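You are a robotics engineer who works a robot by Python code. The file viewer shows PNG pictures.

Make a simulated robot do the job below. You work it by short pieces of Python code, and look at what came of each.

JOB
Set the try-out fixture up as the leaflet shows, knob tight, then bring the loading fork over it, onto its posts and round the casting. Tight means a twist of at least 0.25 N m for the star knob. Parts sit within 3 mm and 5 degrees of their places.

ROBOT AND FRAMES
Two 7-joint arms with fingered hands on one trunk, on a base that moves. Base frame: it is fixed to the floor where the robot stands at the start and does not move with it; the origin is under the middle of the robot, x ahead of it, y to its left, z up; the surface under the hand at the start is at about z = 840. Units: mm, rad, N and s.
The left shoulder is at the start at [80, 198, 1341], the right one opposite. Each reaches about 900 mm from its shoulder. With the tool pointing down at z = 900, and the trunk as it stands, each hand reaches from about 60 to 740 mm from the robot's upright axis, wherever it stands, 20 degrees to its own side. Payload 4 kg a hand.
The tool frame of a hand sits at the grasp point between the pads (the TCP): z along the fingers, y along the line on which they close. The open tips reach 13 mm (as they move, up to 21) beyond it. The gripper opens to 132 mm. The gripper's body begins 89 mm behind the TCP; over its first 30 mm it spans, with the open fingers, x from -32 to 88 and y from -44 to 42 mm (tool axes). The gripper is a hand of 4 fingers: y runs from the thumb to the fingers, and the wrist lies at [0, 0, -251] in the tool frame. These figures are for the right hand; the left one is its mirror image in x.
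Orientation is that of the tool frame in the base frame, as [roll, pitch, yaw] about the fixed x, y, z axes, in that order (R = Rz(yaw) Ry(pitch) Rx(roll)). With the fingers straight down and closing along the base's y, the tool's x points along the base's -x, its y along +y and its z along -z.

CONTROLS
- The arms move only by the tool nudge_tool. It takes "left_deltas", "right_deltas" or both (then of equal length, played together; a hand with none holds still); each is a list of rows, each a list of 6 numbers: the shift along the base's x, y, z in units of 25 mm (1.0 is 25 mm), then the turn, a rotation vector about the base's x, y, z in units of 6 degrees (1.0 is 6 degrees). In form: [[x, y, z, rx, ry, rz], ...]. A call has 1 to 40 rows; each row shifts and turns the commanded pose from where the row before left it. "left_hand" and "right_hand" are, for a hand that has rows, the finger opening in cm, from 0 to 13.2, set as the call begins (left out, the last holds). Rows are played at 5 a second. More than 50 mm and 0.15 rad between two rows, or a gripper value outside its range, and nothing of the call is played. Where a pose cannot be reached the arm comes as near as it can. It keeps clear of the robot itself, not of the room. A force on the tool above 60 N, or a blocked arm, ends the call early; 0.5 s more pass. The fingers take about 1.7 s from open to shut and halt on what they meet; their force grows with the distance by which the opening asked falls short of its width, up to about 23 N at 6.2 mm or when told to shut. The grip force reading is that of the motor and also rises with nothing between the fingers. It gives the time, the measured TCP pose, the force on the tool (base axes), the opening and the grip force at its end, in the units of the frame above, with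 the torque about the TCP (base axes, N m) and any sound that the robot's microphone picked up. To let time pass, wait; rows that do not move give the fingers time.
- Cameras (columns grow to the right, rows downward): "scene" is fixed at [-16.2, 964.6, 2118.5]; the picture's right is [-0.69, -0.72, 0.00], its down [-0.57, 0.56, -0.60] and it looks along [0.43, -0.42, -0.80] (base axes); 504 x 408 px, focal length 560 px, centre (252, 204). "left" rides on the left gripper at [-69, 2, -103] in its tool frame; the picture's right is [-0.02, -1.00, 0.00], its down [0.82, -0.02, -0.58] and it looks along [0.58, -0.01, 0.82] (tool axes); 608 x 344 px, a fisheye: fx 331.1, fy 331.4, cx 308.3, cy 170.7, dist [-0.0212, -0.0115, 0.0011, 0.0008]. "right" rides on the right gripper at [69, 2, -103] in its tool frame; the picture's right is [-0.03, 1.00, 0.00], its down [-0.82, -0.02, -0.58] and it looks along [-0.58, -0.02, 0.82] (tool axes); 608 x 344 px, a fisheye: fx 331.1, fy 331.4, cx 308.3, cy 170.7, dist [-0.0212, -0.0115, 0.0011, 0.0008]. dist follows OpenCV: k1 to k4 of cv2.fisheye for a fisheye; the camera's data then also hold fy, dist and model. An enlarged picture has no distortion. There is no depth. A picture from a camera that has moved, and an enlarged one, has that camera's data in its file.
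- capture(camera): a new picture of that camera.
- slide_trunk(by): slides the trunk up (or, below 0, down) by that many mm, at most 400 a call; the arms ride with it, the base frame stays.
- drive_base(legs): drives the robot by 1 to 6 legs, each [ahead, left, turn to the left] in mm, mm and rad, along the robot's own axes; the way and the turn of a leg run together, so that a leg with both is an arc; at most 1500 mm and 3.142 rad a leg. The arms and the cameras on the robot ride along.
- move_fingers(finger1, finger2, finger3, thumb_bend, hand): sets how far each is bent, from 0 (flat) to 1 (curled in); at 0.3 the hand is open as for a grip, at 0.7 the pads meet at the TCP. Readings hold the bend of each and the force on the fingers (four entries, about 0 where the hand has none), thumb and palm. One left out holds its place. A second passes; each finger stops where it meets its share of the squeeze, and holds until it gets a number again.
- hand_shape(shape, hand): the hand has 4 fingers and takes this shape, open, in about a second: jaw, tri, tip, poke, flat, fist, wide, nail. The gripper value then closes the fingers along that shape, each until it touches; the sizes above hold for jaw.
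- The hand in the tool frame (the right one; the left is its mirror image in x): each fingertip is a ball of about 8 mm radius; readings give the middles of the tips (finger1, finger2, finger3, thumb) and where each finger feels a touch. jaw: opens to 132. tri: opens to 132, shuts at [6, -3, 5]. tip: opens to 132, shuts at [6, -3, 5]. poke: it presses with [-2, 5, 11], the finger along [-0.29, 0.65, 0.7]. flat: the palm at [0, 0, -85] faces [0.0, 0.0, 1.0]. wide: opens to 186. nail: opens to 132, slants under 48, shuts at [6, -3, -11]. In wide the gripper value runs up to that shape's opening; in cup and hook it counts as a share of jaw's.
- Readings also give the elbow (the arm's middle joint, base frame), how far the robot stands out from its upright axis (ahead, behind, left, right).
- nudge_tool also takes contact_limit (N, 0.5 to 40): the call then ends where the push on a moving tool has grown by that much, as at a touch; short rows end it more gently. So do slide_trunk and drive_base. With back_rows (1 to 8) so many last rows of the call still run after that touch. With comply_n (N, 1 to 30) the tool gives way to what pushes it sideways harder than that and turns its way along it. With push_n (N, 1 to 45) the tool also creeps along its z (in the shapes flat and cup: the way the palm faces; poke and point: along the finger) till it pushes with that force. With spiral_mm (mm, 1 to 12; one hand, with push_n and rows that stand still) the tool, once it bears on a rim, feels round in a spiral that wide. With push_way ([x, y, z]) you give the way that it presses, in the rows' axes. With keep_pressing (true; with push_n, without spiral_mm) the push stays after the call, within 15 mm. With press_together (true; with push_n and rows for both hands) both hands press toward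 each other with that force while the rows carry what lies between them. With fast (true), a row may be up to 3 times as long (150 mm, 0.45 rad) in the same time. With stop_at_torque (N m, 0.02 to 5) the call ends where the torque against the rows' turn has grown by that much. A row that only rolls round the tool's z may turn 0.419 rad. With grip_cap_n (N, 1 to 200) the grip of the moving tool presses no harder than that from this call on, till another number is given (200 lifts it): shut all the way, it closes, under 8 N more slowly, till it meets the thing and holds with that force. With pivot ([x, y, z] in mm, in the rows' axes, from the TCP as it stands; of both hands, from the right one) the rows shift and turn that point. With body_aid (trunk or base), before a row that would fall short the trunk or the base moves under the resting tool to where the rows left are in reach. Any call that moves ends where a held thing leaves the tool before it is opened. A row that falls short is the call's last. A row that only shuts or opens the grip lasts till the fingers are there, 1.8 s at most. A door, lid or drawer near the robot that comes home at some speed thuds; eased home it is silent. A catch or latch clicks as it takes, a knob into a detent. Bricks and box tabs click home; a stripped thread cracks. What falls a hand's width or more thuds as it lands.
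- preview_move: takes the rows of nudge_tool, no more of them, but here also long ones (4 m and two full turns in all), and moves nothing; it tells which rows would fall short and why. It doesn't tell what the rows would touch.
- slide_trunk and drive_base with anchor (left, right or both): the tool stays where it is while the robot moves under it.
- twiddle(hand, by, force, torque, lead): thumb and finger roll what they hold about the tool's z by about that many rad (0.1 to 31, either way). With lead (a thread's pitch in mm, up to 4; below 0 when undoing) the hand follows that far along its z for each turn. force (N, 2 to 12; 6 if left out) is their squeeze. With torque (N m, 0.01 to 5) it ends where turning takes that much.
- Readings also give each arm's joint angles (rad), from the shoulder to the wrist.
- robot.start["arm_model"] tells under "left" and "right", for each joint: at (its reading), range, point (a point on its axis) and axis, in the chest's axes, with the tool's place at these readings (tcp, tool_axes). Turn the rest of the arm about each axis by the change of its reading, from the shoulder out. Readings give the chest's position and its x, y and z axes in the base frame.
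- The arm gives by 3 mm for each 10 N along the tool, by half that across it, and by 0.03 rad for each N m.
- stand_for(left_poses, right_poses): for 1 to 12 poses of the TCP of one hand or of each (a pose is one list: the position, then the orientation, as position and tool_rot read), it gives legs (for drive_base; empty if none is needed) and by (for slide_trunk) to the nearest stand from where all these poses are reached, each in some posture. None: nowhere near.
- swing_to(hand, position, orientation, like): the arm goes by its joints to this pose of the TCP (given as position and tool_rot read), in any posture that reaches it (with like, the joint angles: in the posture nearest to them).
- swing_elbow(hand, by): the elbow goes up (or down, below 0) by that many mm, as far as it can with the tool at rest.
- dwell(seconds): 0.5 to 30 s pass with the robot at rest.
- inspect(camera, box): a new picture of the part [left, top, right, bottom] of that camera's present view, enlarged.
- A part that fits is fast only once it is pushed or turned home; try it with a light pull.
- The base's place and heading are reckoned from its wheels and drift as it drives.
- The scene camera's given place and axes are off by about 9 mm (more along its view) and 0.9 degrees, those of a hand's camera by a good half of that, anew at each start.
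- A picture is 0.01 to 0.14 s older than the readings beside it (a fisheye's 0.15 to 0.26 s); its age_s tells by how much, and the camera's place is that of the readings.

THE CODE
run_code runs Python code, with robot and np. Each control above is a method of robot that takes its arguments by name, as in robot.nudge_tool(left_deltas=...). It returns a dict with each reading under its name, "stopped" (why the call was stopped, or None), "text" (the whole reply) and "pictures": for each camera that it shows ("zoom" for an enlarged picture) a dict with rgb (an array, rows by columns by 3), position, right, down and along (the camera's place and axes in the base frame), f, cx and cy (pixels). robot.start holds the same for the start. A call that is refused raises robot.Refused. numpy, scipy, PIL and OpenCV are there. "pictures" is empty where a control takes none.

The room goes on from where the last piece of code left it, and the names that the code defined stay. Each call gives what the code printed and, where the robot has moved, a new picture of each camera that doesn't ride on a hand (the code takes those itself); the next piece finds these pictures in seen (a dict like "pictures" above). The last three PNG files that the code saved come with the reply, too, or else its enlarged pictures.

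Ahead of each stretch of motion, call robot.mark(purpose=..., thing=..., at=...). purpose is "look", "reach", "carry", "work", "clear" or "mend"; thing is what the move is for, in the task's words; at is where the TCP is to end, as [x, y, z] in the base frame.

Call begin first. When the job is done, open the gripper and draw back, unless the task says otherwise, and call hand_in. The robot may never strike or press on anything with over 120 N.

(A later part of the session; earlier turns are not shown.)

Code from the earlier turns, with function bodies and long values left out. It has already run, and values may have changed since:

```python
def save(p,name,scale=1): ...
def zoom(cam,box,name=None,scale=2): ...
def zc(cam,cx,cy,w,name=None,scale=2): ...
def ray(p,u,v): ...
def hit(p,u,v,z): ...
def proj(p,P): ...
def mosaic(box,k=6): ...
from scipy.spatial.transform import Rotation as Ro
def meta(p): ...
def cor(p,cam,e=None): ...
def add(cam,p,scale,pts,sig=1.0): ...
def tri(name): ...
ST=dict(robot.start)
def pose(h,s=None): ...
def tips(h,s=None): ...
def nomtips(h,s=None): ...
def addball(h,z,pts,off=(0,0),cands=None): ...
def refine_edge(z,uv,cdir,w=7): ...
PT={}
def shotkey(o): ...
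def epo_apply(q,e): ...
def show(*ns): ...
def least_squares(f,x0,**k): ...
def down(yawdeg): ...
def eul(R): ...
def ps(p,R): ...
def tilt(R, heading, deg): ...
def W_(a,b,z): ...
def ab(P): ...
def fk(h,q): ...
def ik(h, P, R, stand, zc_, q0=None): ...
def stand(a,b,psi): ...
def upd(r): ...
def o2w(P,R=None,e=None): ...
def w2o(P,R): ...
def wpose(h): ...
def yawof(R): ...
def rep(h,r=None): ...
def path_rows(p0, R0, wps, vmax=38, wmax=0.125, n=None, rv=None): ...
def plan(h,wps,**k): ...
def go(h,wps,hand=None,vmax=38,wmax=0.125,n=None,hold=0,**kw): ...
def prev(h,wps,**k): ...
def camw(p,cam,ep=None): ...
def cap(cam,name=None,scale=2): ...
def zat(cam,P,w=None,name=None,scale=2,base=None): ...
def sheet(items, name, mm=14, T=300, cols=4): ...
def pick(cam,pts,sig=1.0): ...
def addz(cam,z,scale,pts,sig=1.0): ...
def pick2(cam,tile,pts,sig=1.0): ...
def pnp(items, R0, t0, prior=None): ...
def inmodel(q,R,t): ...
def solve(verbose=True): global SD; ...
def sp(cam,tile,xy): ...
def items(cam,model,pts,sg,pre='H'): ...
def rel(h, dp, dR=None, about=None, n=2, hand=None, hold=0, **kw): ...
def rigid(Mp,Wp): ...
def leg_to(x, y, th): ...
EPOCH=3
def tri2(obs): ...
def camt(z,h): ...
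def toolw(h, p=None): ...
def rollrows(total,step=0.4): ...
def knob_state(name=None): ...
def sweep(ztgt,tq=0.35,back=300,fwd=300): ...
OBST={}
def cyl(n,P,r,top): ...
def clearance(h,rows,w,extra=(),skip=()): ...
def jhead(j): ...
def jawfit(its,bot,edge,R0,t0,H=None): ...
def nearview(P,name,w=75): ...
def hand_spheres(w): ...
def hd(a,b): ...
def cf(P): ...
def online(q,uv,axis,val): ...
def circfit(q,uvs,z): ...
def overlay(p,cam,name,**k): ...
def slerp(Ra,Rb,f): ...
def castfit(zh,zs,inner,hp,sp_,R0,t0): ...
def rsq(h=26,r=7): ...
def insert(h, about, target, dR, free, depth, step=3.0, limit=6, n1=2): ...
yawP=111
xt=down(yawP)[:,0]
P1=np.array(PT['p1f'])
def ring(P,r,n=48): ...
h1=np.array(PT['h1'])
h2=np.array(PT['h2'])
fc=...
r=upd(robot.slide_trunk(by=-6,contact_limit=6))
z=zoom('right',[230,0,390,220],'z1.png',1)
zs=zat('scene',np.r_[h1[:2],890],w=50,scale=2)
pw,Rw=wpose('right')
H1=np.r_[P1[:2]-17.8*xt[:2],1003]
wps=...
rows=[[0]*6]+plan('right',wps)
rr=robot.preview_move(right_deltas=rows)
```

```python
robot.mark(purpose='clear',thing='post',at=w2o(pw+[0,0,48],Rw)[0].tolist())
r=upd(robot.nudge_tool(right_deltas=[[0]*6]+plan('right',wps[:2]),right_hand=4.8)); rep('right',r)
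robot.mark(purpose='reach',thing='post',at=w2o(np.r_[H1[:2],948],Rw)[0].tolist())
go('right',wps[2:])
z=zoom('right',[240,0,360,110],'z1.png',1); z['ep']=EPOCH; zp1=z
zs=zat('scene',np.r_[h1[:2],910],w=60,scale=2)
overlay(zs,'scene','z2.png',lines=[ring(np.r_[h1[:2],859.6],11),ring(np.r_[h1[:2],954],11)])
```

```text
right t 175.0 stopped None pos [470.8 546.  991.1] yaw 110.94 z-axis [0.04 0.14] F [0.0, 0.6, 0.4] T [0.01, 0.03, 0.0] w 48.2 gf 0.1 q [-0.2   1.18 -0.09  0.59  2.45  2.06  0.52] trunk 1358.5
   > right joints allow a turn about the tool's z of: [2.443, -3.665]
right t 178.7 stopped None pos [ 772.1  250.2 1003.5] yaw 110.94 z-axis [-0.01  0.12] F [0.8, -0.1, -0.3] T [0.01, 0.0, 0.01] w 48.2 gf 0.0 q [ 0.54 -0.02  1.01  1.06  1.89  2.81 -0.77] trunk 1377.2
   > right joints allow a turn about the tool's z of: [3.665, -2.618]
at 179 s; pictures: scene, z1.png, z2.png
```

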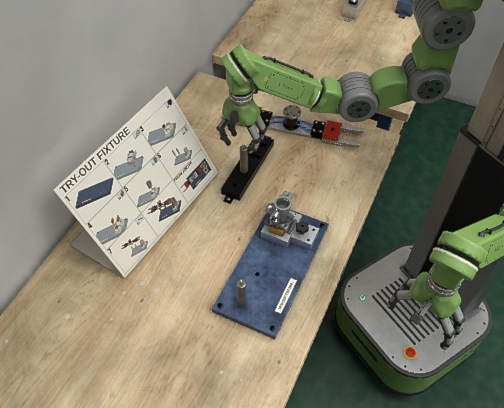

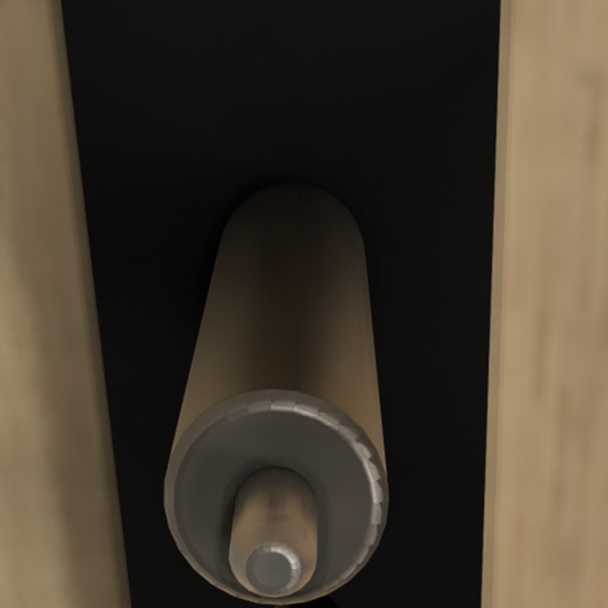

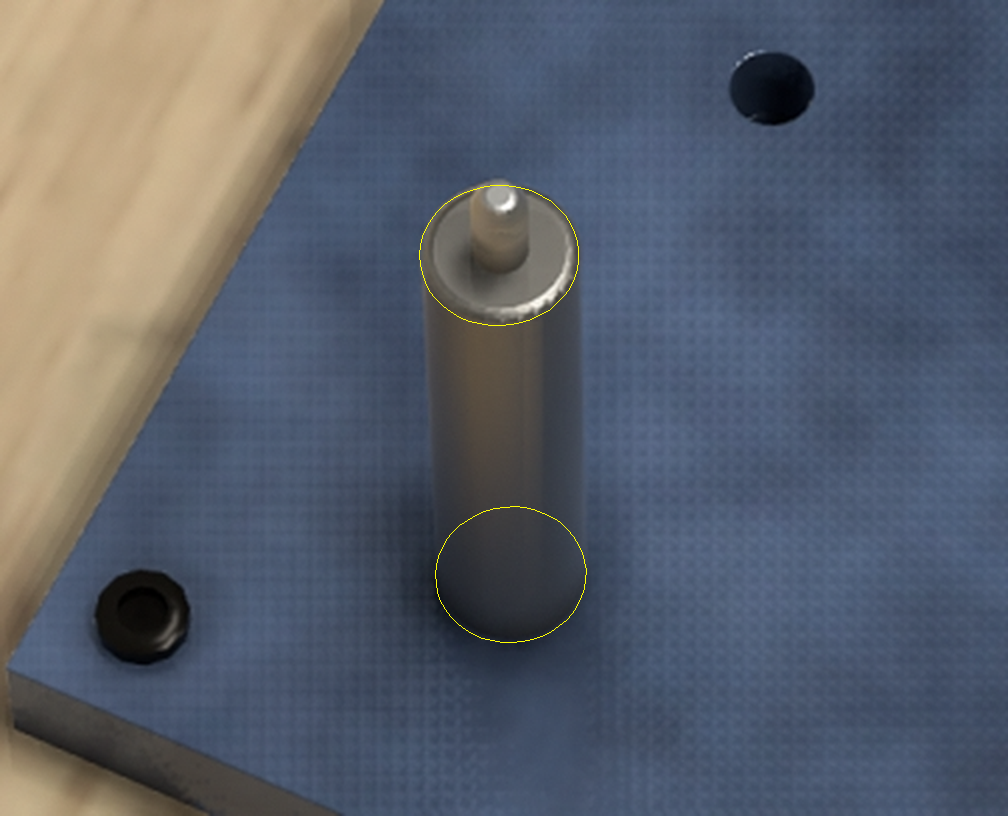

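```python
q=camw(zp1,'right'); pt_,Rt_=toolw('right',zp1); pw,Rw=wpose('right')
c=hit(q,276.5,498,958.2); loc=Rt_.T@(c-pt_); print(c,loc,pt_,pw,np.linalg.norm(hit(q,164,498,958)-hit(q,389,498,958)))
zf1=zat('scene',np.array([800,-12,890.]),w=50,name='z1.png',scale=2)
zf2=zat('scene',np.array([700,-70,870.]),w=70,name='z2.png',scale=2)
print(PT['r1'],PT['r2'],PT['r3'])
```

```text
[780.83274368 237.31503918 958.2       ] [13.98868874 -3.03391079 46.32582993] [ 772.96991341  249.27657167 1004.52567525] [ 772.06798929  250.21519717 1003.5       ] 22.133193453260148
[973.69723856  36.44359161 864.89705464] [935.53727016 101.9083882  864.88232069] [933.27451849  13.32552241 864.90701598]
at 179 s; pictures: z1.png, z2.png
```

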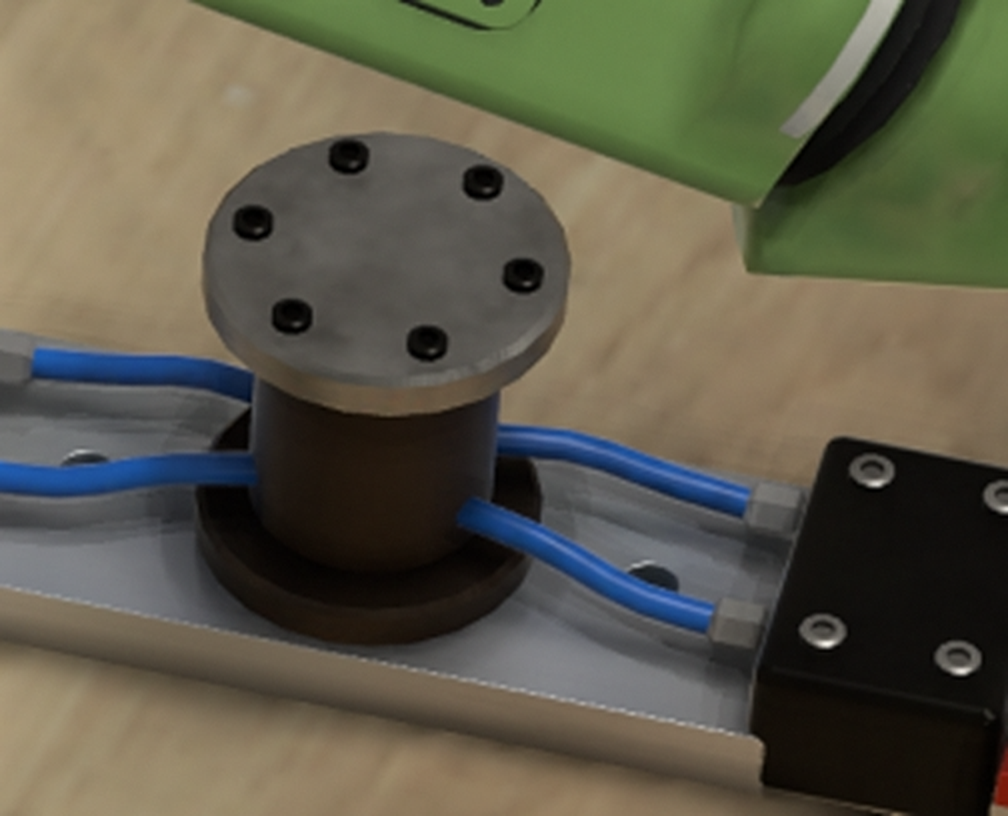

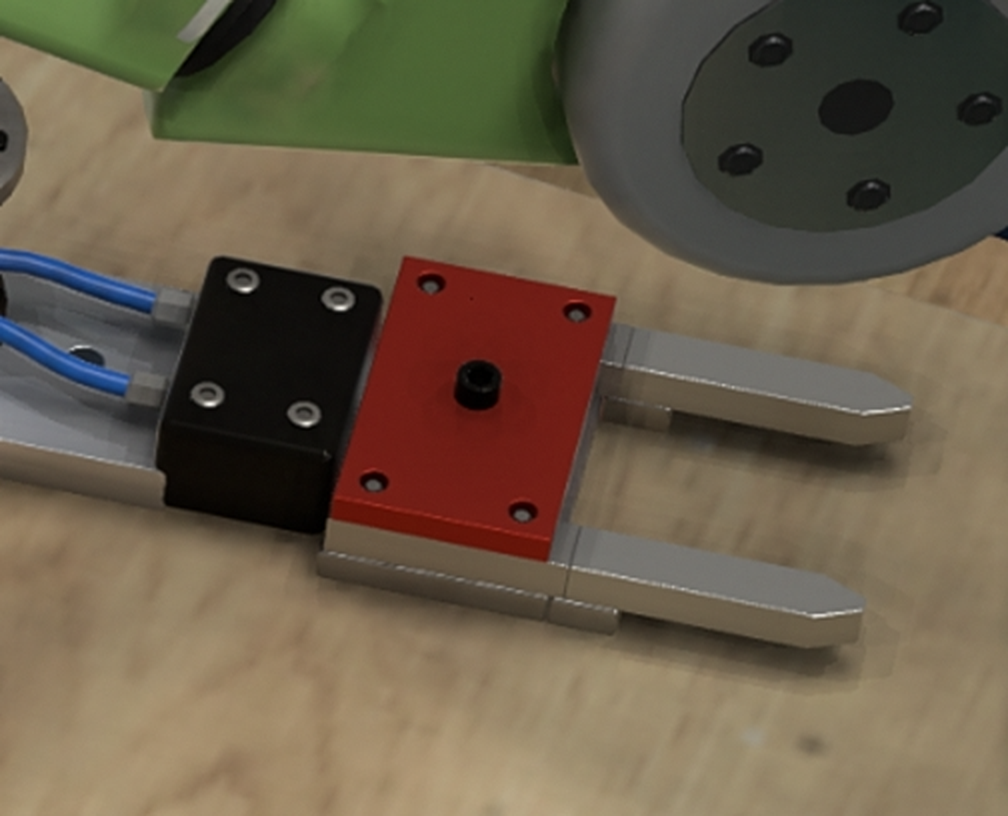

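```python
cpost=pw+Rw@loc
G=np.r_[cpost[:2]-17.5*xt[:2],949]; print(G)
go('right',[(np.r_[G[:2],975],down(yawP)),(G,down(yawP))],vmax=20,contact_limit=8)
z=zoom('right',[230,60,390,220],'z1.png',1); z['ep']=EPOCH; zg=z
```

```text
[773.62122842 254.66817796 949.        ]
right t 181.4 stopped None pos [773.2 258.4 949.2] yaw 110.94 z-axis [-0.01  0.12] F [-0.6, -0.3, 0.7] T [0.0, 0.01, 0.03] w 48.2 gf 0.1 q [ 0.53  0.08  0.7   1.2   2.08  2.6  -0.57] trunk 1377.2
   > right joints allow a turn about the tool's z of: [3.665, -2.793]
at 181 s; pictures: scene, z1.png
```

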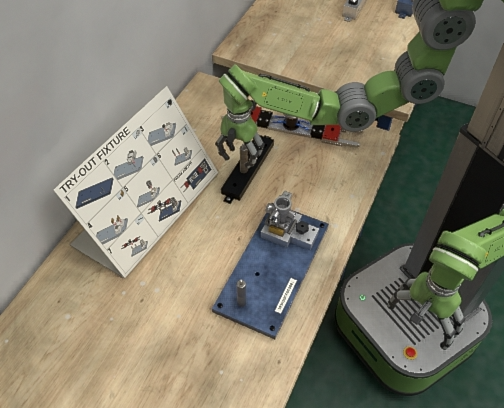

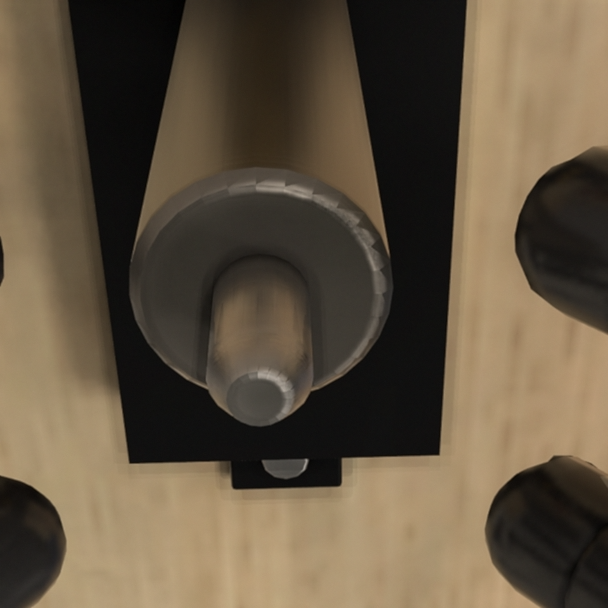

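```python
q=camw(zg,'right'); pt_,Rt_=toolw('right',zg)
c=hit(q,261.5,284,pt_[2]+9.5); loc=Rt_.T@(c-pt_); print(loc,np.linalg.norm(hit(q,130,284,pt_[2]+9.5)-hit(q,393,284,pt_[2]+9.5)))
d=(loc[0]-17.8)*Rt_[:,0]+loc[1]*Rt_[:,1]; d[2]=0; print(d)
r=rel('right',d,n=1,hand=0,hold=7)
print(ST['right_fingertips'],ST['right_finger forces'])
z=zoom('right',[230,0,390,220],'z1.png',1); z['ep']=EPOCH; zl=z
```

```text
[22.1639333   0.36191225 -9.57145534] 21.45638656537781
[ 1.21828851 -4.20600207  0.        ]
right t 183.4 stopped None pos [776.5 254.  948.1] yaw 110.94 z-axis [-0.05  0.23] F [-1.5, 0.4, -0.7] T [0.02, -0.02, -0.03] w 10.3 gf 20.2 q [ 0.54  0.07  0.7   1.2   2.08  2.6  -0.58] trunk 1377.2
   > right joints allow a turn about the tool's z of: [3.665, -2.618]
[[18.1, 16.8, 5.6], [-18.1, 7.5, 5.6], [-17.3, -5.2, 5.6], [17.6, -16.9, 4.9]] [2.5, 0.0, 0.0, 0.1, 2.3, 0.1]
at 183 s; pictures: scene, z1.png
```

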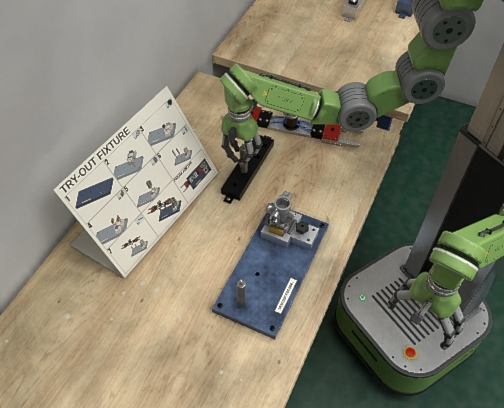

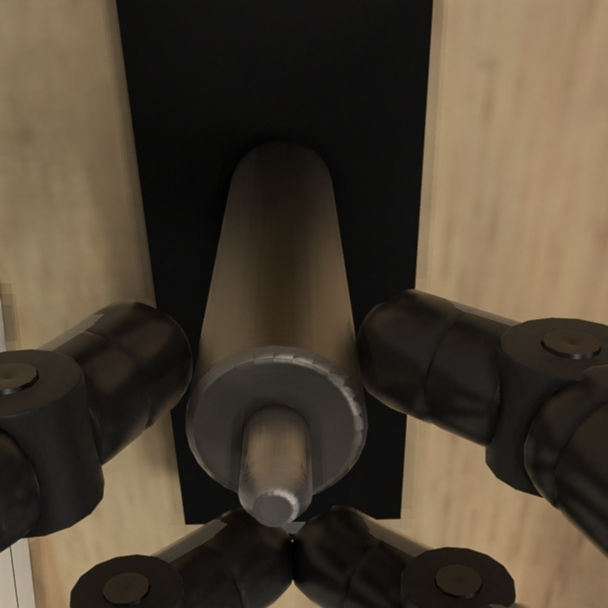

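```python
for k in ('p1','p1pin'): OBST.pop(k,None)
pw,Rw=wpose('right')
Hh=np.r_[h2[:2]-16.5*xt[:2],970]
robot.mark(purpose='carry',thing='post',at=w2o(np.r_[Hh[:2],944],Rw)[0].tolist())
r=upd(robot.nudge_tool(right_deltas=[[0]*6]*3+[[0,0,9/25,0,0,0]]*4)); rep('right',r)
print(ST['right_fingertips'],ST['right_finger forces'])
pw,Rw=wpose('right')
# the casting lies near the straight line: bow the way out behind it
V1=np.r_[W_(775,120,0)[:2],992]; V2=np.r_[W_(690,228,0)[:2],986]
wps=[(V1,down(yawP)),(V2,down(yawP)),(Hh,down(yawP))]
post_s=np.array([[16.5,0,z_,11] for z_ in (0,20,40,60,80,95)])
rows=plan('right',wps,vmax=32); print(clearance('right',rows,1.5,extra=post_s))
rr=prev('right',wps,vmax=32)
cl=clearance('right',rows,1.5,extra=post_s)
ok='every row' in rr['text'] and ST['right_finger forces'][0]>12 and ST['right_contact_force'][2]<-1.5 and all(v[0]>10 for v in cl.values())
print(ok)
if ok:
    go('right',wps,vmax=32)
    print(Hh,ST['right_fingertips'],ST['right_finger forces'])
    zl=zoom('right',[230,0,390,220],'z0.png',1); zl['ep']=EPOCH
    zl2=zoom('right',[270,25,330,85],'z1.png',1); zl2['ep']=EPOCH
    zs2=zat('scene',np.r_[h2[:2],868],w=28,name='z2.png',scale=2)
```

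```text
right t 185.2 stopped None pos [776.2 253.8 985.5] yaw 110.88 z-axis [-0.13  0.26] F [-1.0, -0.5, -3.2] T [0.03, -0.02, 0.03] w 11.4 gf 22.8 q [ 0.54  0.03  0.88  1.12  1.96  2.75 -0.71] trunk 1377.2
   > right joints allow a turn about the tool's z of: [3.665, -2.618]
[[17.6, 14.6, 4.7], [-17.7, 5.2, 3.5], [-17.6, -3.9, 4.2], [18.1, -14.7, 4.1]] [19.3, 0.0, 0.0, 0.0, 19.3, 0.1]
{'post1': (38.3, 13)}
14 rows: every row is in reach
right fingertips at the last pose, as now bent (base frame): [[479.0, 449.0, 966.0], [473.0, 485.0, 966.0], [482.0, 489.0, 966.0], [506.0, 460.0, 966.0]]
True
right t 189.0 stopped None pos [500.4 461.7 969.3] yaw 111.51 z-axis [-0.11  0.02] F [0.6, -0.5, -2.5] T [0.05, -0.02, -0.01] w 11.4 gf 23.2 q [-0.14  0.59  0.29  1.02  2.2   2.44  0.22] trunk 1376.2
   > right joints allow a turn about the tool's z of: [2.793, -3.491]
[501.36299169 463.51756368 970.        ] [[17.6, 14.6, 4.7], [-17.7, 5.2, 3.5], [-17.6, -3.9, 4.2], [18.1, -14.7, 4.1]] [19.2, 0.1, 0.1, 0.0, 19.2, 0.1]
at 189 s; pictures: scene, z0.png, z1.png, z2.png
```

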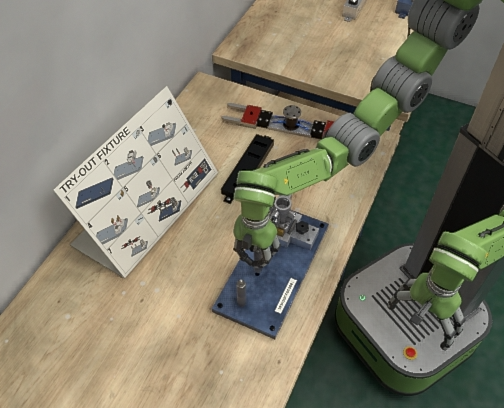

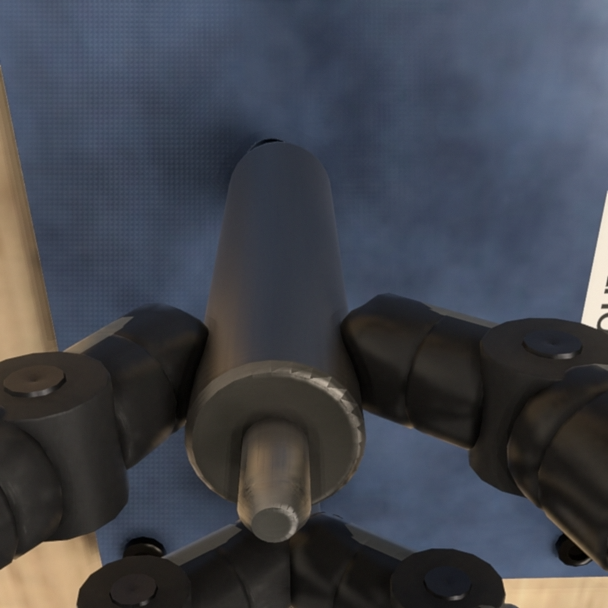

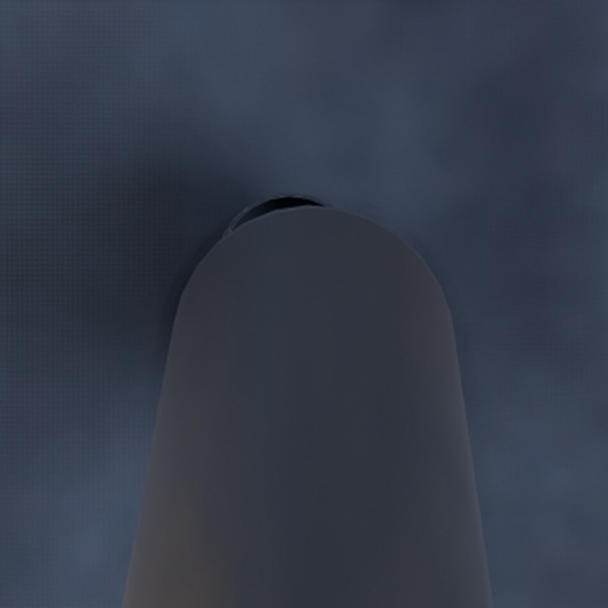

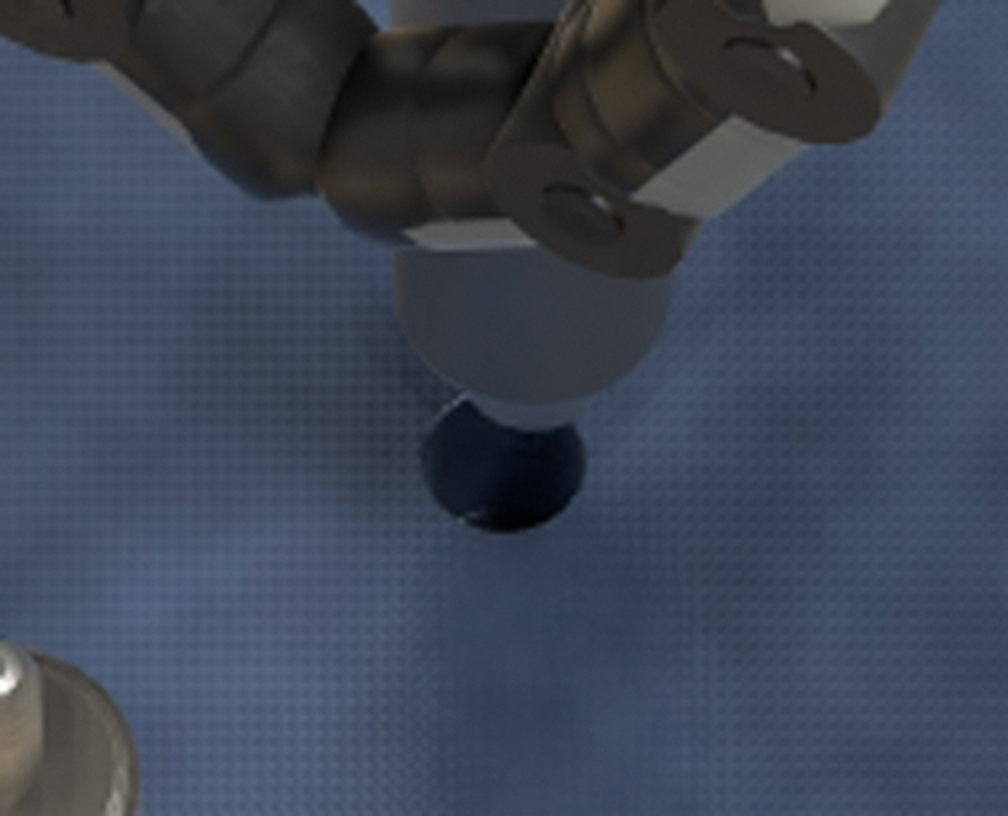

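```python
q=camw(zl2,'right'); pt_,Rt_=toolw('right',zl2); print(pt_, proj(q,h2))
hp=[(222,238),(232,220),(250,206),(272,197),(296,195),(318,200),(332,207)]
Ph=np.array([hit(q,u,v,859.6) for u,v in hp])
from scipy.optimize import least_squares
def fitc(P,r_,x0): 
    s=least_squares(lambda x:np.linalg.norm(P[:,:2]-x,axis=1)-r_,x0[:2]); return s.x,np.abs(s.fun).max()
hc,e=fitc(Ph,6.6,h2); print('hole',hc,e)
for dz in (81,82.5,84):
    fc,fr,fe=circfit(q,[(183,292),(200,262),(222,238),(270,211),(315,205),(370,220),(415,252),(444,296)],pt_[2]-dz); print(dz,'foot',fc,fr,fe,Rt_.T@(fc-pt_),'offset',fc[:2]-hc)
qs=camw(zs2,'scene')
sh=circfit(qs,[(u/2,v/2) for u,v in [(421,462),(440,415),(445,512),(505,533),(562,513),(586,463)]],859.6); print('scene hole',sh)
for zz in (884,886,888): 
    f_=circfit(qs,[(u/2,v/2) for u,v in [(398,300),(412,345),(455,387),(535,405),(610,388),(655,345),(671,295)]],zz); print('scene foot',f_,f_[0][:2]-sh[0][:2])
```

```text
[500.7348748  461.82557238 969.06544154] [296.63773797 288.83929112]
hole [508.16303928 447.19165702] 0.08895959713761048
81 foot [506.71063436 445.14723154 888.06544154] 10.745811461378572 0.09574882742600188 [17.43425874  0.47526058 81.05983904] offset [-1.45240492 -2.04442548]
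82.5 foot [506.57287238 445.55828972 886.56544154] 10.837424961112355 0.096565134801752 [16.99616838  0.45328769 82.55835204] offset [-1.5901669 -1.6333673]
84 foot [506.4351104  445.9693479  885.06544154] 10.929038460864906 0.0973814421849184 [16.55807801  0.43131481 84.05686504] offset [-1.72792888 -1.22230912]
scene hole (array([507.24207904, 448.00453603, 859.6       ]), np.float64(6.561633955973528), np.float64(0.03458151798792475))
scene foot (array([506.6822208 , 445.44053484, 884.        ]), np.float64(10.77328314885087), np.float64(0.1842921231708221)) [-0.55985824 -2.5640012 ]
scene foot (array([505.83730473, 446.28289956, 886.        ]), np.float64(10.755546732653972), np.float64(0.1839887168988774)) [-1.40477431 -1.72163648]
scene foot (array([504.99238866, 447.12526428, 888.        ]), np.float64(10.737810316430553), np.float64(0.18368531060669469)) [-2.24969038 -0.87927176]
at 189 s; pictures: none, as the robot has not moved
```

```python
r=insert('right',np.array([0,0,886.]),np.array([1.5,1.6]),np.eye(3),free=7,depth=25,step=3,limit=8) if False else None
pw,Rw=wpose('right')
rr=prev('right',[(pw+[1.5,1.6,-32],Rw)])
if 'every row' in rr['text']:
    r=insert('right',np.array([506.5,445.6,886.]),np.array([508.0,447.2]),np.eye(3),free=7,depth=25,step=3,limit=7)
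    print(ST['right_fingertips'],ST['right_finger forces'])
    zl=zoom('right',[230,0,390,220],'z1.png',1); zl['ep']=EPOCH
    zs=zat('scene',np.r_[h2[:2],890],w=50,scale=2)
    overlay(zs,'scene','z2.png',lines=[ring(np.r_[h2[:2],859.6],11),ring(np.r_[h2[:2],954],11)])
```

```text
2 rows: every row is in reach
right fingertips at the last pose, as now bent (base frame): [[480.0, 450.0, 934.0], [475.0, 487.0, 934.0], [484.0, 491.0, 934.0], [508.0, 462.0, 934.0]]
right t 192.0 stopped stopped in row 11 (right hand): the force on the tool changed by as much as was asked; the commanded pose now lies on the row's line, as far along as the tool got pos [502.5 463.8 944.5] yaw 111.39 z-axis [-0.06 -0.09] F [-3.4, -1.3, 1.3] T [0.01, 0.01, -0.07] w 11.4 gf 23.2 q [-0.14  0.61  0.22  1.01  2.29  2.32  0.3 ] trunk 1377.0
   > right joints allow a turn about the tool's z of: [2.618, -3.491]
   > heard: snap
   > stopped in row 11 (right hand): the force on the tool changed by as much as was asked; the commanded pose now lies on the row's line, as far along as the tool got
[[18.0, 16.4, 3.4], [-17.7, 5.2, 3.5], [-17.6, -3.9, 4.2], [18.1, -14.7, 4.1]] [21.7, 0.0, 0.0, 0.0, 18.9, 0.0]
at 192 s; pictures: scene, z1.png, z2.png
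```

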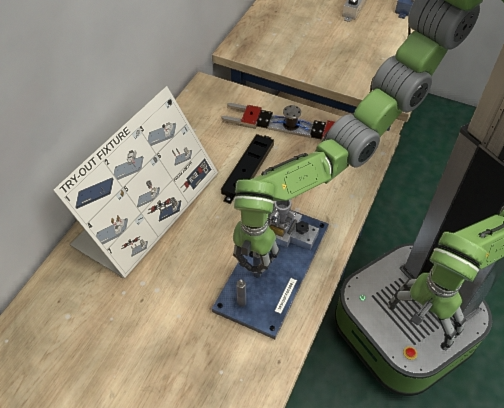

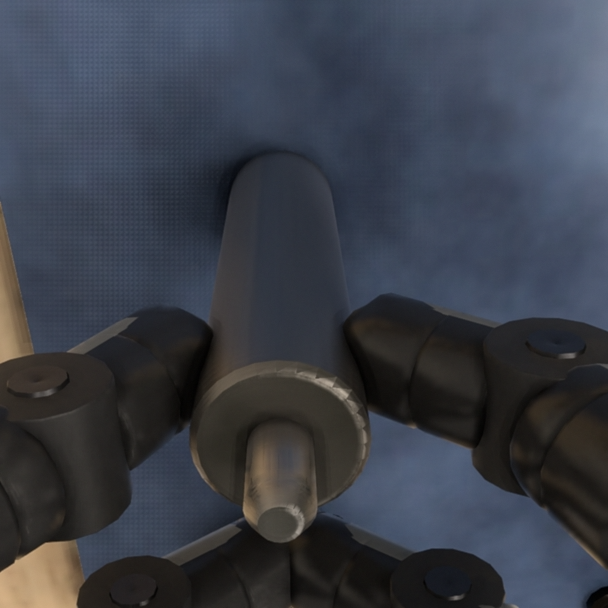

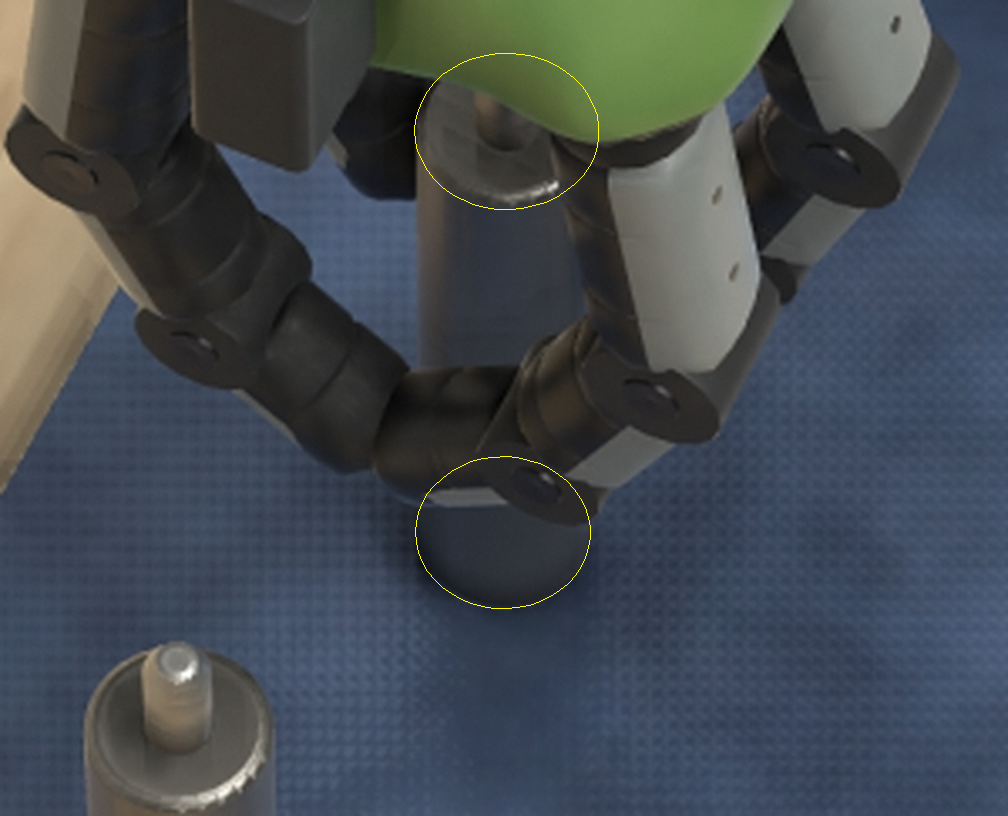

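```python
zf3=zoom('scene',[215,92,285,148],'z0.png',2); zf3['ep']=EPOCH
zlf=zoom('scene',[118,220,166,259],'z1.png',2)
zlf2=zoom('scene',[172,148,220,192],'z2.png',2)
```

```text
at 192 s; pictures: z0.png, z1.png, z2.png
```

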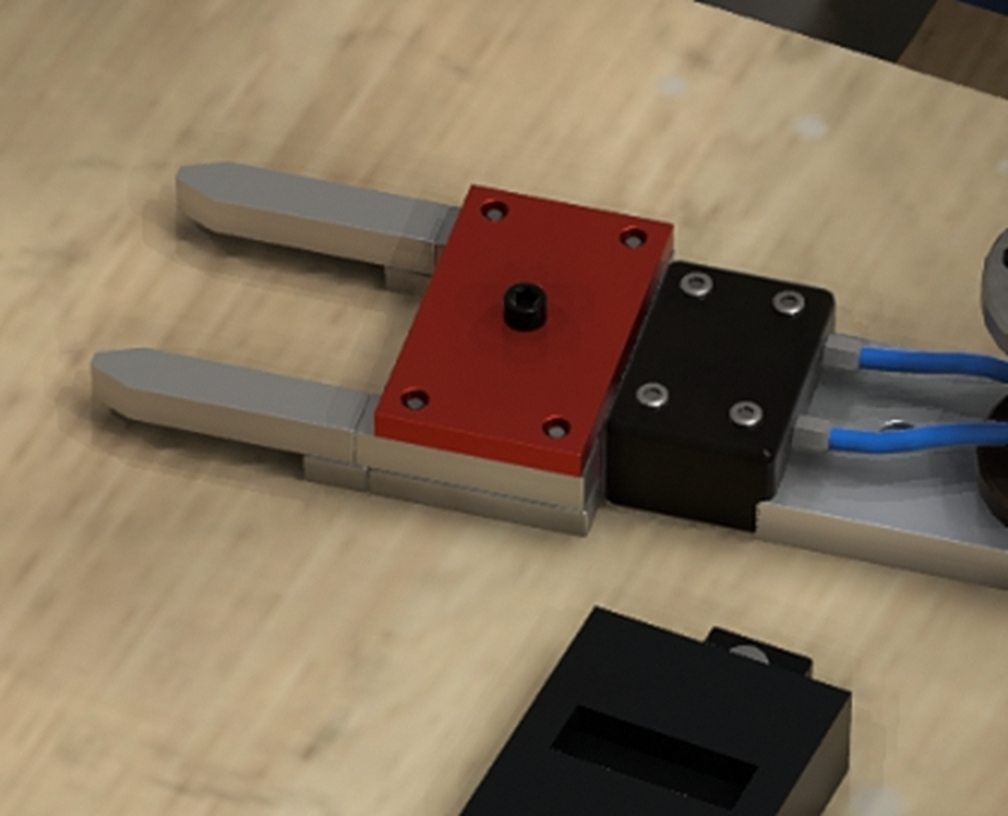

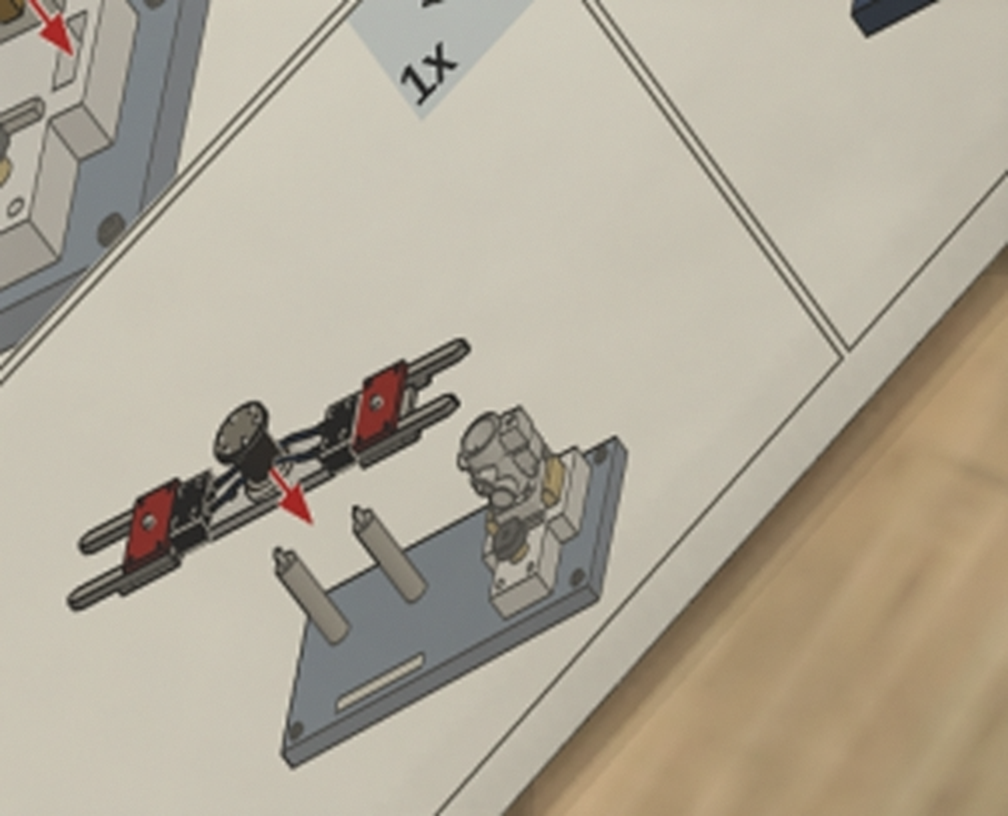

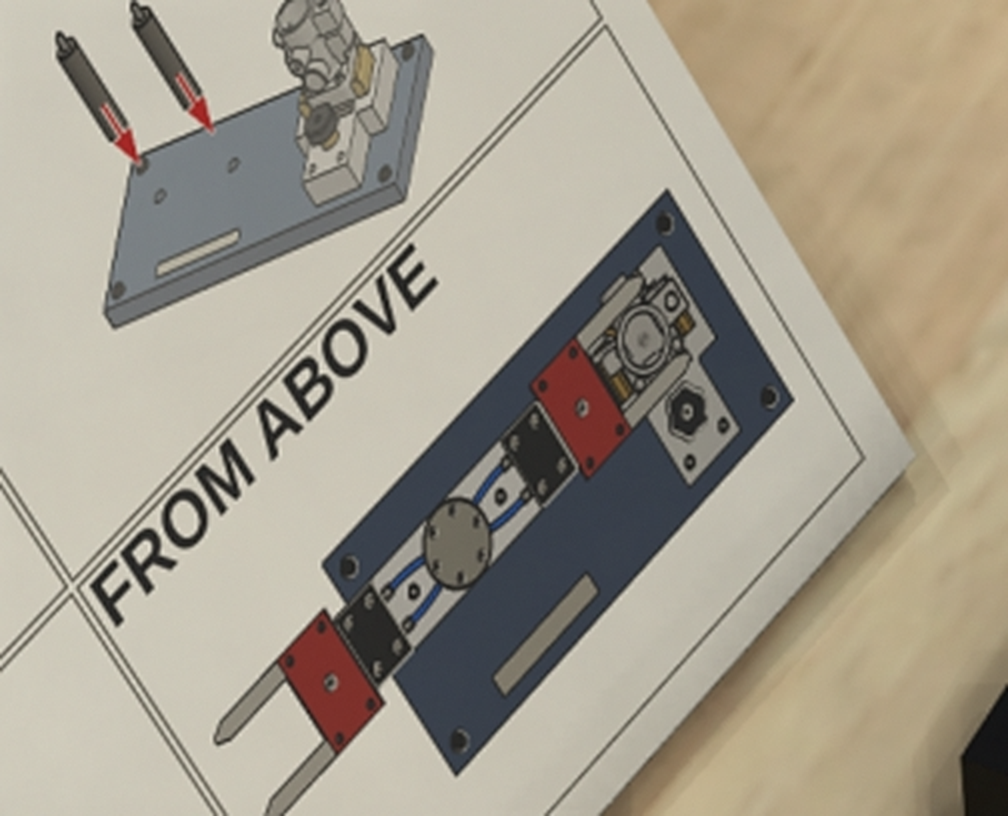

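```python
q3=camw(zf3,'scene'); q2=camw(zf2,'scene'); q1=camw(zf1,'scene')
H=lambda q,uv,z:hit(q,uv[0]/2,uv[1]/2,z)
RL=np.array([H(q3,uv,864.9) for uv in [(471,184),(673,223),(582,456),(375,415)]])
RR=np.array([H(q2,uv,864.9) for uv in [(404,256),(617,296),(549,539),(333,499)]])
print(RL.round(1),RR.round(1))
FC=(RL.mean(0)+RR.mean(0))/2; ax=RL.mean(0)-RR.mean(0); yawF=np.degrees(np.arctan2(ax[1],ax[0])); print(FC,yawF,np.linalg.norm(ax))
Rf=Ro.from_euler('z',yawF,degrees=True).as_matrix()
F_=lambda P:(Rf.T@(P-np.r_[FC[:2],841.2])).round(1)
for P in np.r_[RL,RR]: print(F_(P))
def onaxis(q,uv):
    d=ray(q,uv[0]/2,uv[1]/2); o=q['position']; t=((FC[:2]-o[:2])@d[:2])/(d[:2]@d[:2]); return o+t*d
print('flange top',F_(onaxis(q1,(387,259))))
zt=onaxis(q1,(387,259))[2]
fl=circfit(q1,[(u/2,v/2) for u,v in [(203,260),(235,182),(300,143),(385,131),(480,149),(548,197),(571,262),(540,330),(470,374),(390,387),(300,373),(230,328)]],zt); print('flange',F_(fl[0]),fl[1:])
def zfit(q,uvs,lo=842,hi=930):
    best=min(((np.linalg.norm(circfit(q,[(u/2,v/2) for u,v in uvs],z_)[0][:2]-FC[:2]),z_) for z_ in np.arange(lo,hi,0.25)))
    c=circfit(q,[(u/2,v/2) for u,v in uvs],best[1]); return F_(c[0]),round(c[1],1)
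print('flange underside',zfit(q1,[(208,305),(240,362),(300,400),(385,415),(470,403),(535,362),(566,305)]))
print('column foot',zfit(q1,[(254,505),(280,545),(325,567),(375,573),(425,566),(465,545)]))
print('collar top',zfit(q1,[(197,500),(225,560),(290,602),(370,614),(450,600),(515,560),(543,500)]))
print('collar foot',zfit(q1,[(199,540),(230,595),(290,632),(370,645),(450,632),(510,598),(538,545)]))
for zz in (849,851,853,855): print(zz,'hole R',F_(H(q1,(653,580),zz)),'hole L',F_(H(q1,(85,465),zz)),'bar edge',F_(H(q1,(400,665),zz)))
for zz in (855,857,859): print(zz,'tines',[F_(H(q2,uv,zz)) for uv in [(909,399),(911,408),(866,413),(878,373),(863,600),(862,610),(817,617),(829,575),(580,527),(570,567),(632,326),(622,364)]])
```

```text
[[974.   36.3 864.9]
 [933.7  12.8 864.9]
 [895.3  78.2 864.9]
 [935.6 101.7 864.9]] [[ 748.4  -93.6  864.9]
 [ 708.2 -117.5  864.9]
 [ 670.9  -51.8  864.9]
 [ 710.4  -27.8  864.9]]
[822.07622548  -7.70766202 864.9       ] 29.98108541710719 259.97622649753066
[153.6 -37.8  23.7]
[107.  -38.   23.7]
[106.4  37.8  23.7]
[153.   38.   23.7]
[-106.7  -37.6   23.7]
[-153.5  -38.2   23.7]
[-153.    37.4   23.7]
[-106.8   38.4   23.7]
flange top [-0.  -0.  67.5]
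flange [ 0.2 -0.3 67.5] (np.float64(28.117278338568358), np.float64(0.5299555733225461))
flange underside (array([-0. ,  0. , 61.3]), np.float64(27.4))
column foot (array([-0. ,  0.1, 19.3]), np.float64(18.6))
collar top (array([ 0.4,  0.1, 18.8]), np.float64(26.9))
collar foot (array([ 0. , -0. , 11.8]), np.float64(26.8))
849 hole R [-44.9  -4.1   7.8] hole L [46.4 -4.4  7.8] bar edge [-11.4  24.7   7.8]
851 hole R [-45.2  -2.1   9.8] hole L [45.9 -2.4  9.8] bar edge [-11.8  26.6   9.8]
853 hole R [-45.5  -0.1  11.8] hole L [45.5 -0.4 11.8] bar edge [-12.1  28.6  11.8]
855 hole R [-45.8   1.9  13.8] hole L [45.   1.6 13.8] bar edge [-12.5  30.6  13.8]
855 tines [array([-219.1,  -34.8,   13.8]), array([-219.9,  -32.2,   13.8]), array([-210.9,  -28. ,   13.8]), array([-211.4,  -40.8,   13.8]), array([-219.4,   26.9,   13.8]), array([-219.7,   29.9,   13.8]), array([-210.9,   34.5,   13.8]), array([-211.3,   21.7,   13.8]), array([-158. ,   22.4,   13.8]), array([-158.1,   34.5,   13.8]), array([-157.6,  -40.3,   13.8]), array([-157.7,  -28.2,   13.8])]
857 tines [array([-219.1,  -32.7,   15.8]), array([-220. ,  -30.1,   15.8]), array([-210.9,  -26. ,   15.8]), array([-211.4,  -38.7,   15.8]), array([-219.4,   28.9,   15.8]), array([-219.7,   31.8,   15.8]), array([-210.9,   36.4,   15.8]), array([-211.3,   23.7,   15.8]), array([-158.1,   24.3,   15.8]), array([-158.2,   36.5,   15.8]), array([-157.7,  -38.2,   15.8]), array([-157.8,  -26.2,   15.8])]
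859 tines [array([-219.1,  -30.6,   17.8]), array([-220. ,  -28.1,   17.8]), array([-210.9,  -23.9,   17.8]), array([-211.4,  -36.6,   17.8]), array([-219.4,   30.9,   17.8]), array([-219.7,   33.8,   17.8]), array([-211. ,   38.4,   17.8]), array([-211.3,   25.7,   17.8]), array([-158.2,   26.3,   17.8]), array([-158.4,   38.4,   17.8]), array([-157.9,  -36.2,   17.8]), array([-157.9,  -24.1,   17.8])]
at 192 s; pictures: none, as the robot has not moved
```

```python
print(ST['trunk travel left (down, up)'],ST['chest position'],ab(FC), PT['l1'],PT['l2'],ab(PT['l1']),ab(PT['l2']))
cap('left','z0.png'); cap('right','z1.png')
```

```text
[-786.0, 54.0] [267.5, -122.3, 1377.0] [ 765.2 -300.5  864.9] [403.73258217 489.04424499 859.96769747] [388.8090629  483.3165745  860.01814648] [551.6 312.8 860. ] [535.6 312.8 860. ]
at 192 s; pictures: z0.png, z1.png
```

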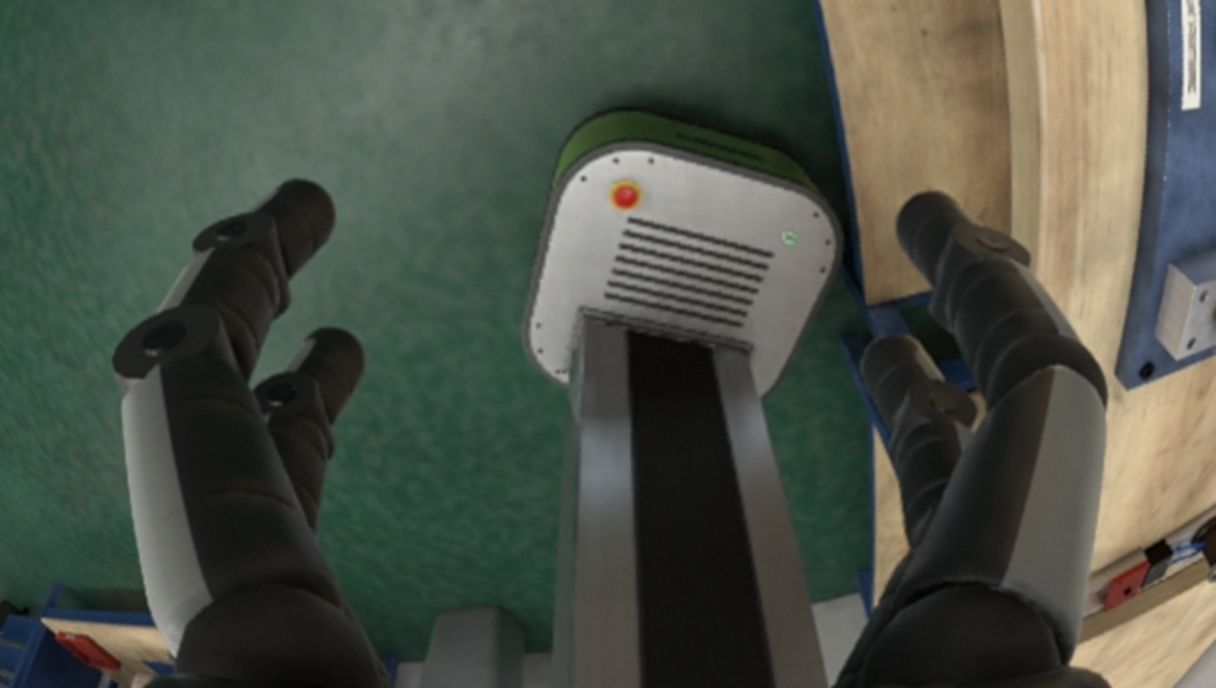

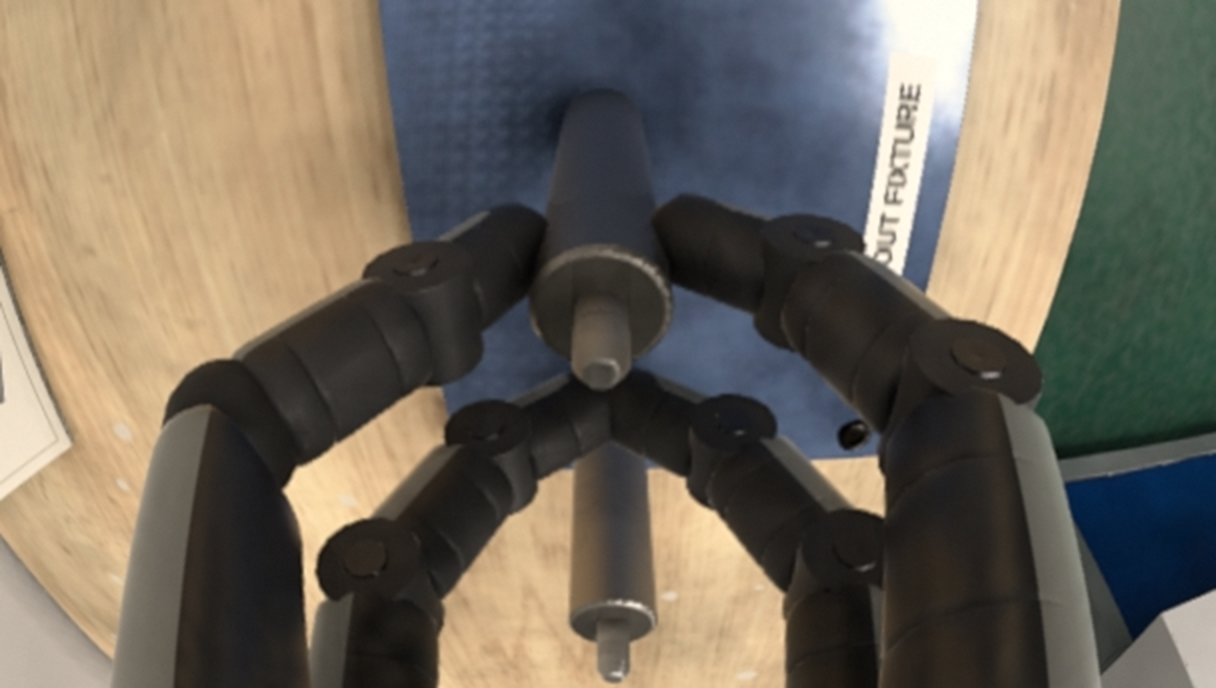

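```python
pr=cap('right'); ct=camt(pr,'right')
def two(uvA,uvB):
    dA=ray(ct,uvA[0]/2,uvA[1]/2); dB=ray(ct,uvB[0]/2,uvB[1]/2); o=ct['position']
    t=np.linalg.lstsq(np.stack([dA,-dB],1),np.array([36,0,0.]),rcond=None)[0]; return (o+t[0]*dA).round(1),(o+t[1]*dB).round(1)
print('open48 distal joint',two((320,268),(352,432)),two((897,240),(863,425)))
print('open48 tips',two((421,242),(452,401)),two((776,229),(761,396)))
print('open48 middle joint',two((1047,373),(905,583)))
# clearance of the distal link to the flange rim
t=np.linspace(0,2*np.pi,360)
for th in (35,40,45,50):
    out=[]
    for z0 in (42,44,46,48,50,52):
        A_=np.array([18,19.6,z0]); d=np.array([0,np.sin(np.radians(th)),np.cos(np.radians(th))])
        rim=np.stack([28*np.cos(t),28*np.sin(t),61.3+0*t],1); s=np.clip((rim-A_)@d,0,30)
        out.append(round(np.linalg.norm(rim-A_-s[:,None]*d,axis=1).min()-8,1))
    print(th,out)
rb=ST['robot x, y, heading']; Pb,Rb=o2w(np.array([rb[0],rb[1],0.]),Ro.from_euler('z',rb[2]).as_matrix()); STAND=(Pb[0],Pb[1],np.arctan2(Rb[1,0],Rb[0,0])); print(STAND)
q0=np.array(ST['right_joint angles']); pw,Rw=wpose('right'); print(ik('right',pw,Rw,STAND,1377,q0)[:2],q0)
for zc_ in (1377,1428):
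    print('trunk',zc_)
    for (a,b,yw) in [(765,-300,30),(750,-200,45),(730,-120,65),(700,-30,85),(670,100,100),(634,282,111)]:
        ok=[z_ for z_ in range(880,1120,10) if ik('right',W_(a,b,z_),down(yw),STAND,zc_,q0)[1]<1.5]
        print(a,b,yw,ok[0] if ok else None,ok[-1] if ok else None)
```

```text
open48 distal joint (array([ 20.7, -46.2,  -3.8]), array([-15. , -49.4,  -5.4])) (array([ 27.7,  44.5, -13.4]), array([ -8.2,  46. , -14.1]))
open48 tips (array([ 19.5, -30.6,   5.8]), array([-16.5, -30.9,   5.7])) (array([21.4, 30. ,  2.7]), array([-14.6,  31. ,   2.4]))
open48 middle joint (array([ 37.4,  40.6, -57.2]), array([  1.9,  37.8, -53.9]))
35 [np.float64(0.3), np.float64(-0.7), np.float64(-1.8), np.float64(-2.8), np.float64(-3.8), np.float64(-4.8)]
40 [np.float64(1.7), np.float64(0.5), np.float64(-0.6), np.float64(-1.8), np.float64(-2.9), np.float64(-4.1)]
45 [np.float64(3.1), np.float64(1.8), np.float64(0.5), np.float64(-0.8), np.float64(-2.1), np.float64(-3.4)]
50 [np.float64(4.5), np.float64(3.0), np.float64(1.6), np.float64(0.2), np.float64(-1.3), np.float64(-2.7)]
(np.float64(268.65837814537684), np.float64(-126.94617863647976), np.float64(1.3876085189169243))
(array([-0.13869974,  0.60292734,  0.2181592 ,  1.00950863,  2.28644149,
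        2.3212779 ,  0.29769865]), np.float64(6.216994223429799e-06)) [-0.138  0.609  0.218  1.007  2.29   2.32   0.297]
trunk 1377
765 -300 30 880 1040
750 -200 45 880 1030
730 -120 65 880 1040
700 -30 85 880 1040
670 100 100 880 1090
634 282 111 880 1110
trunk 1428
765 -300 30 880 1090
750 -200 45 880 1090
730 -120 65 880 1090
700 -30 85 880 1090
670 100 100 880 1110
634 282 111 880 1110
at 192 s; pictures: none, as the robot has not moved
```

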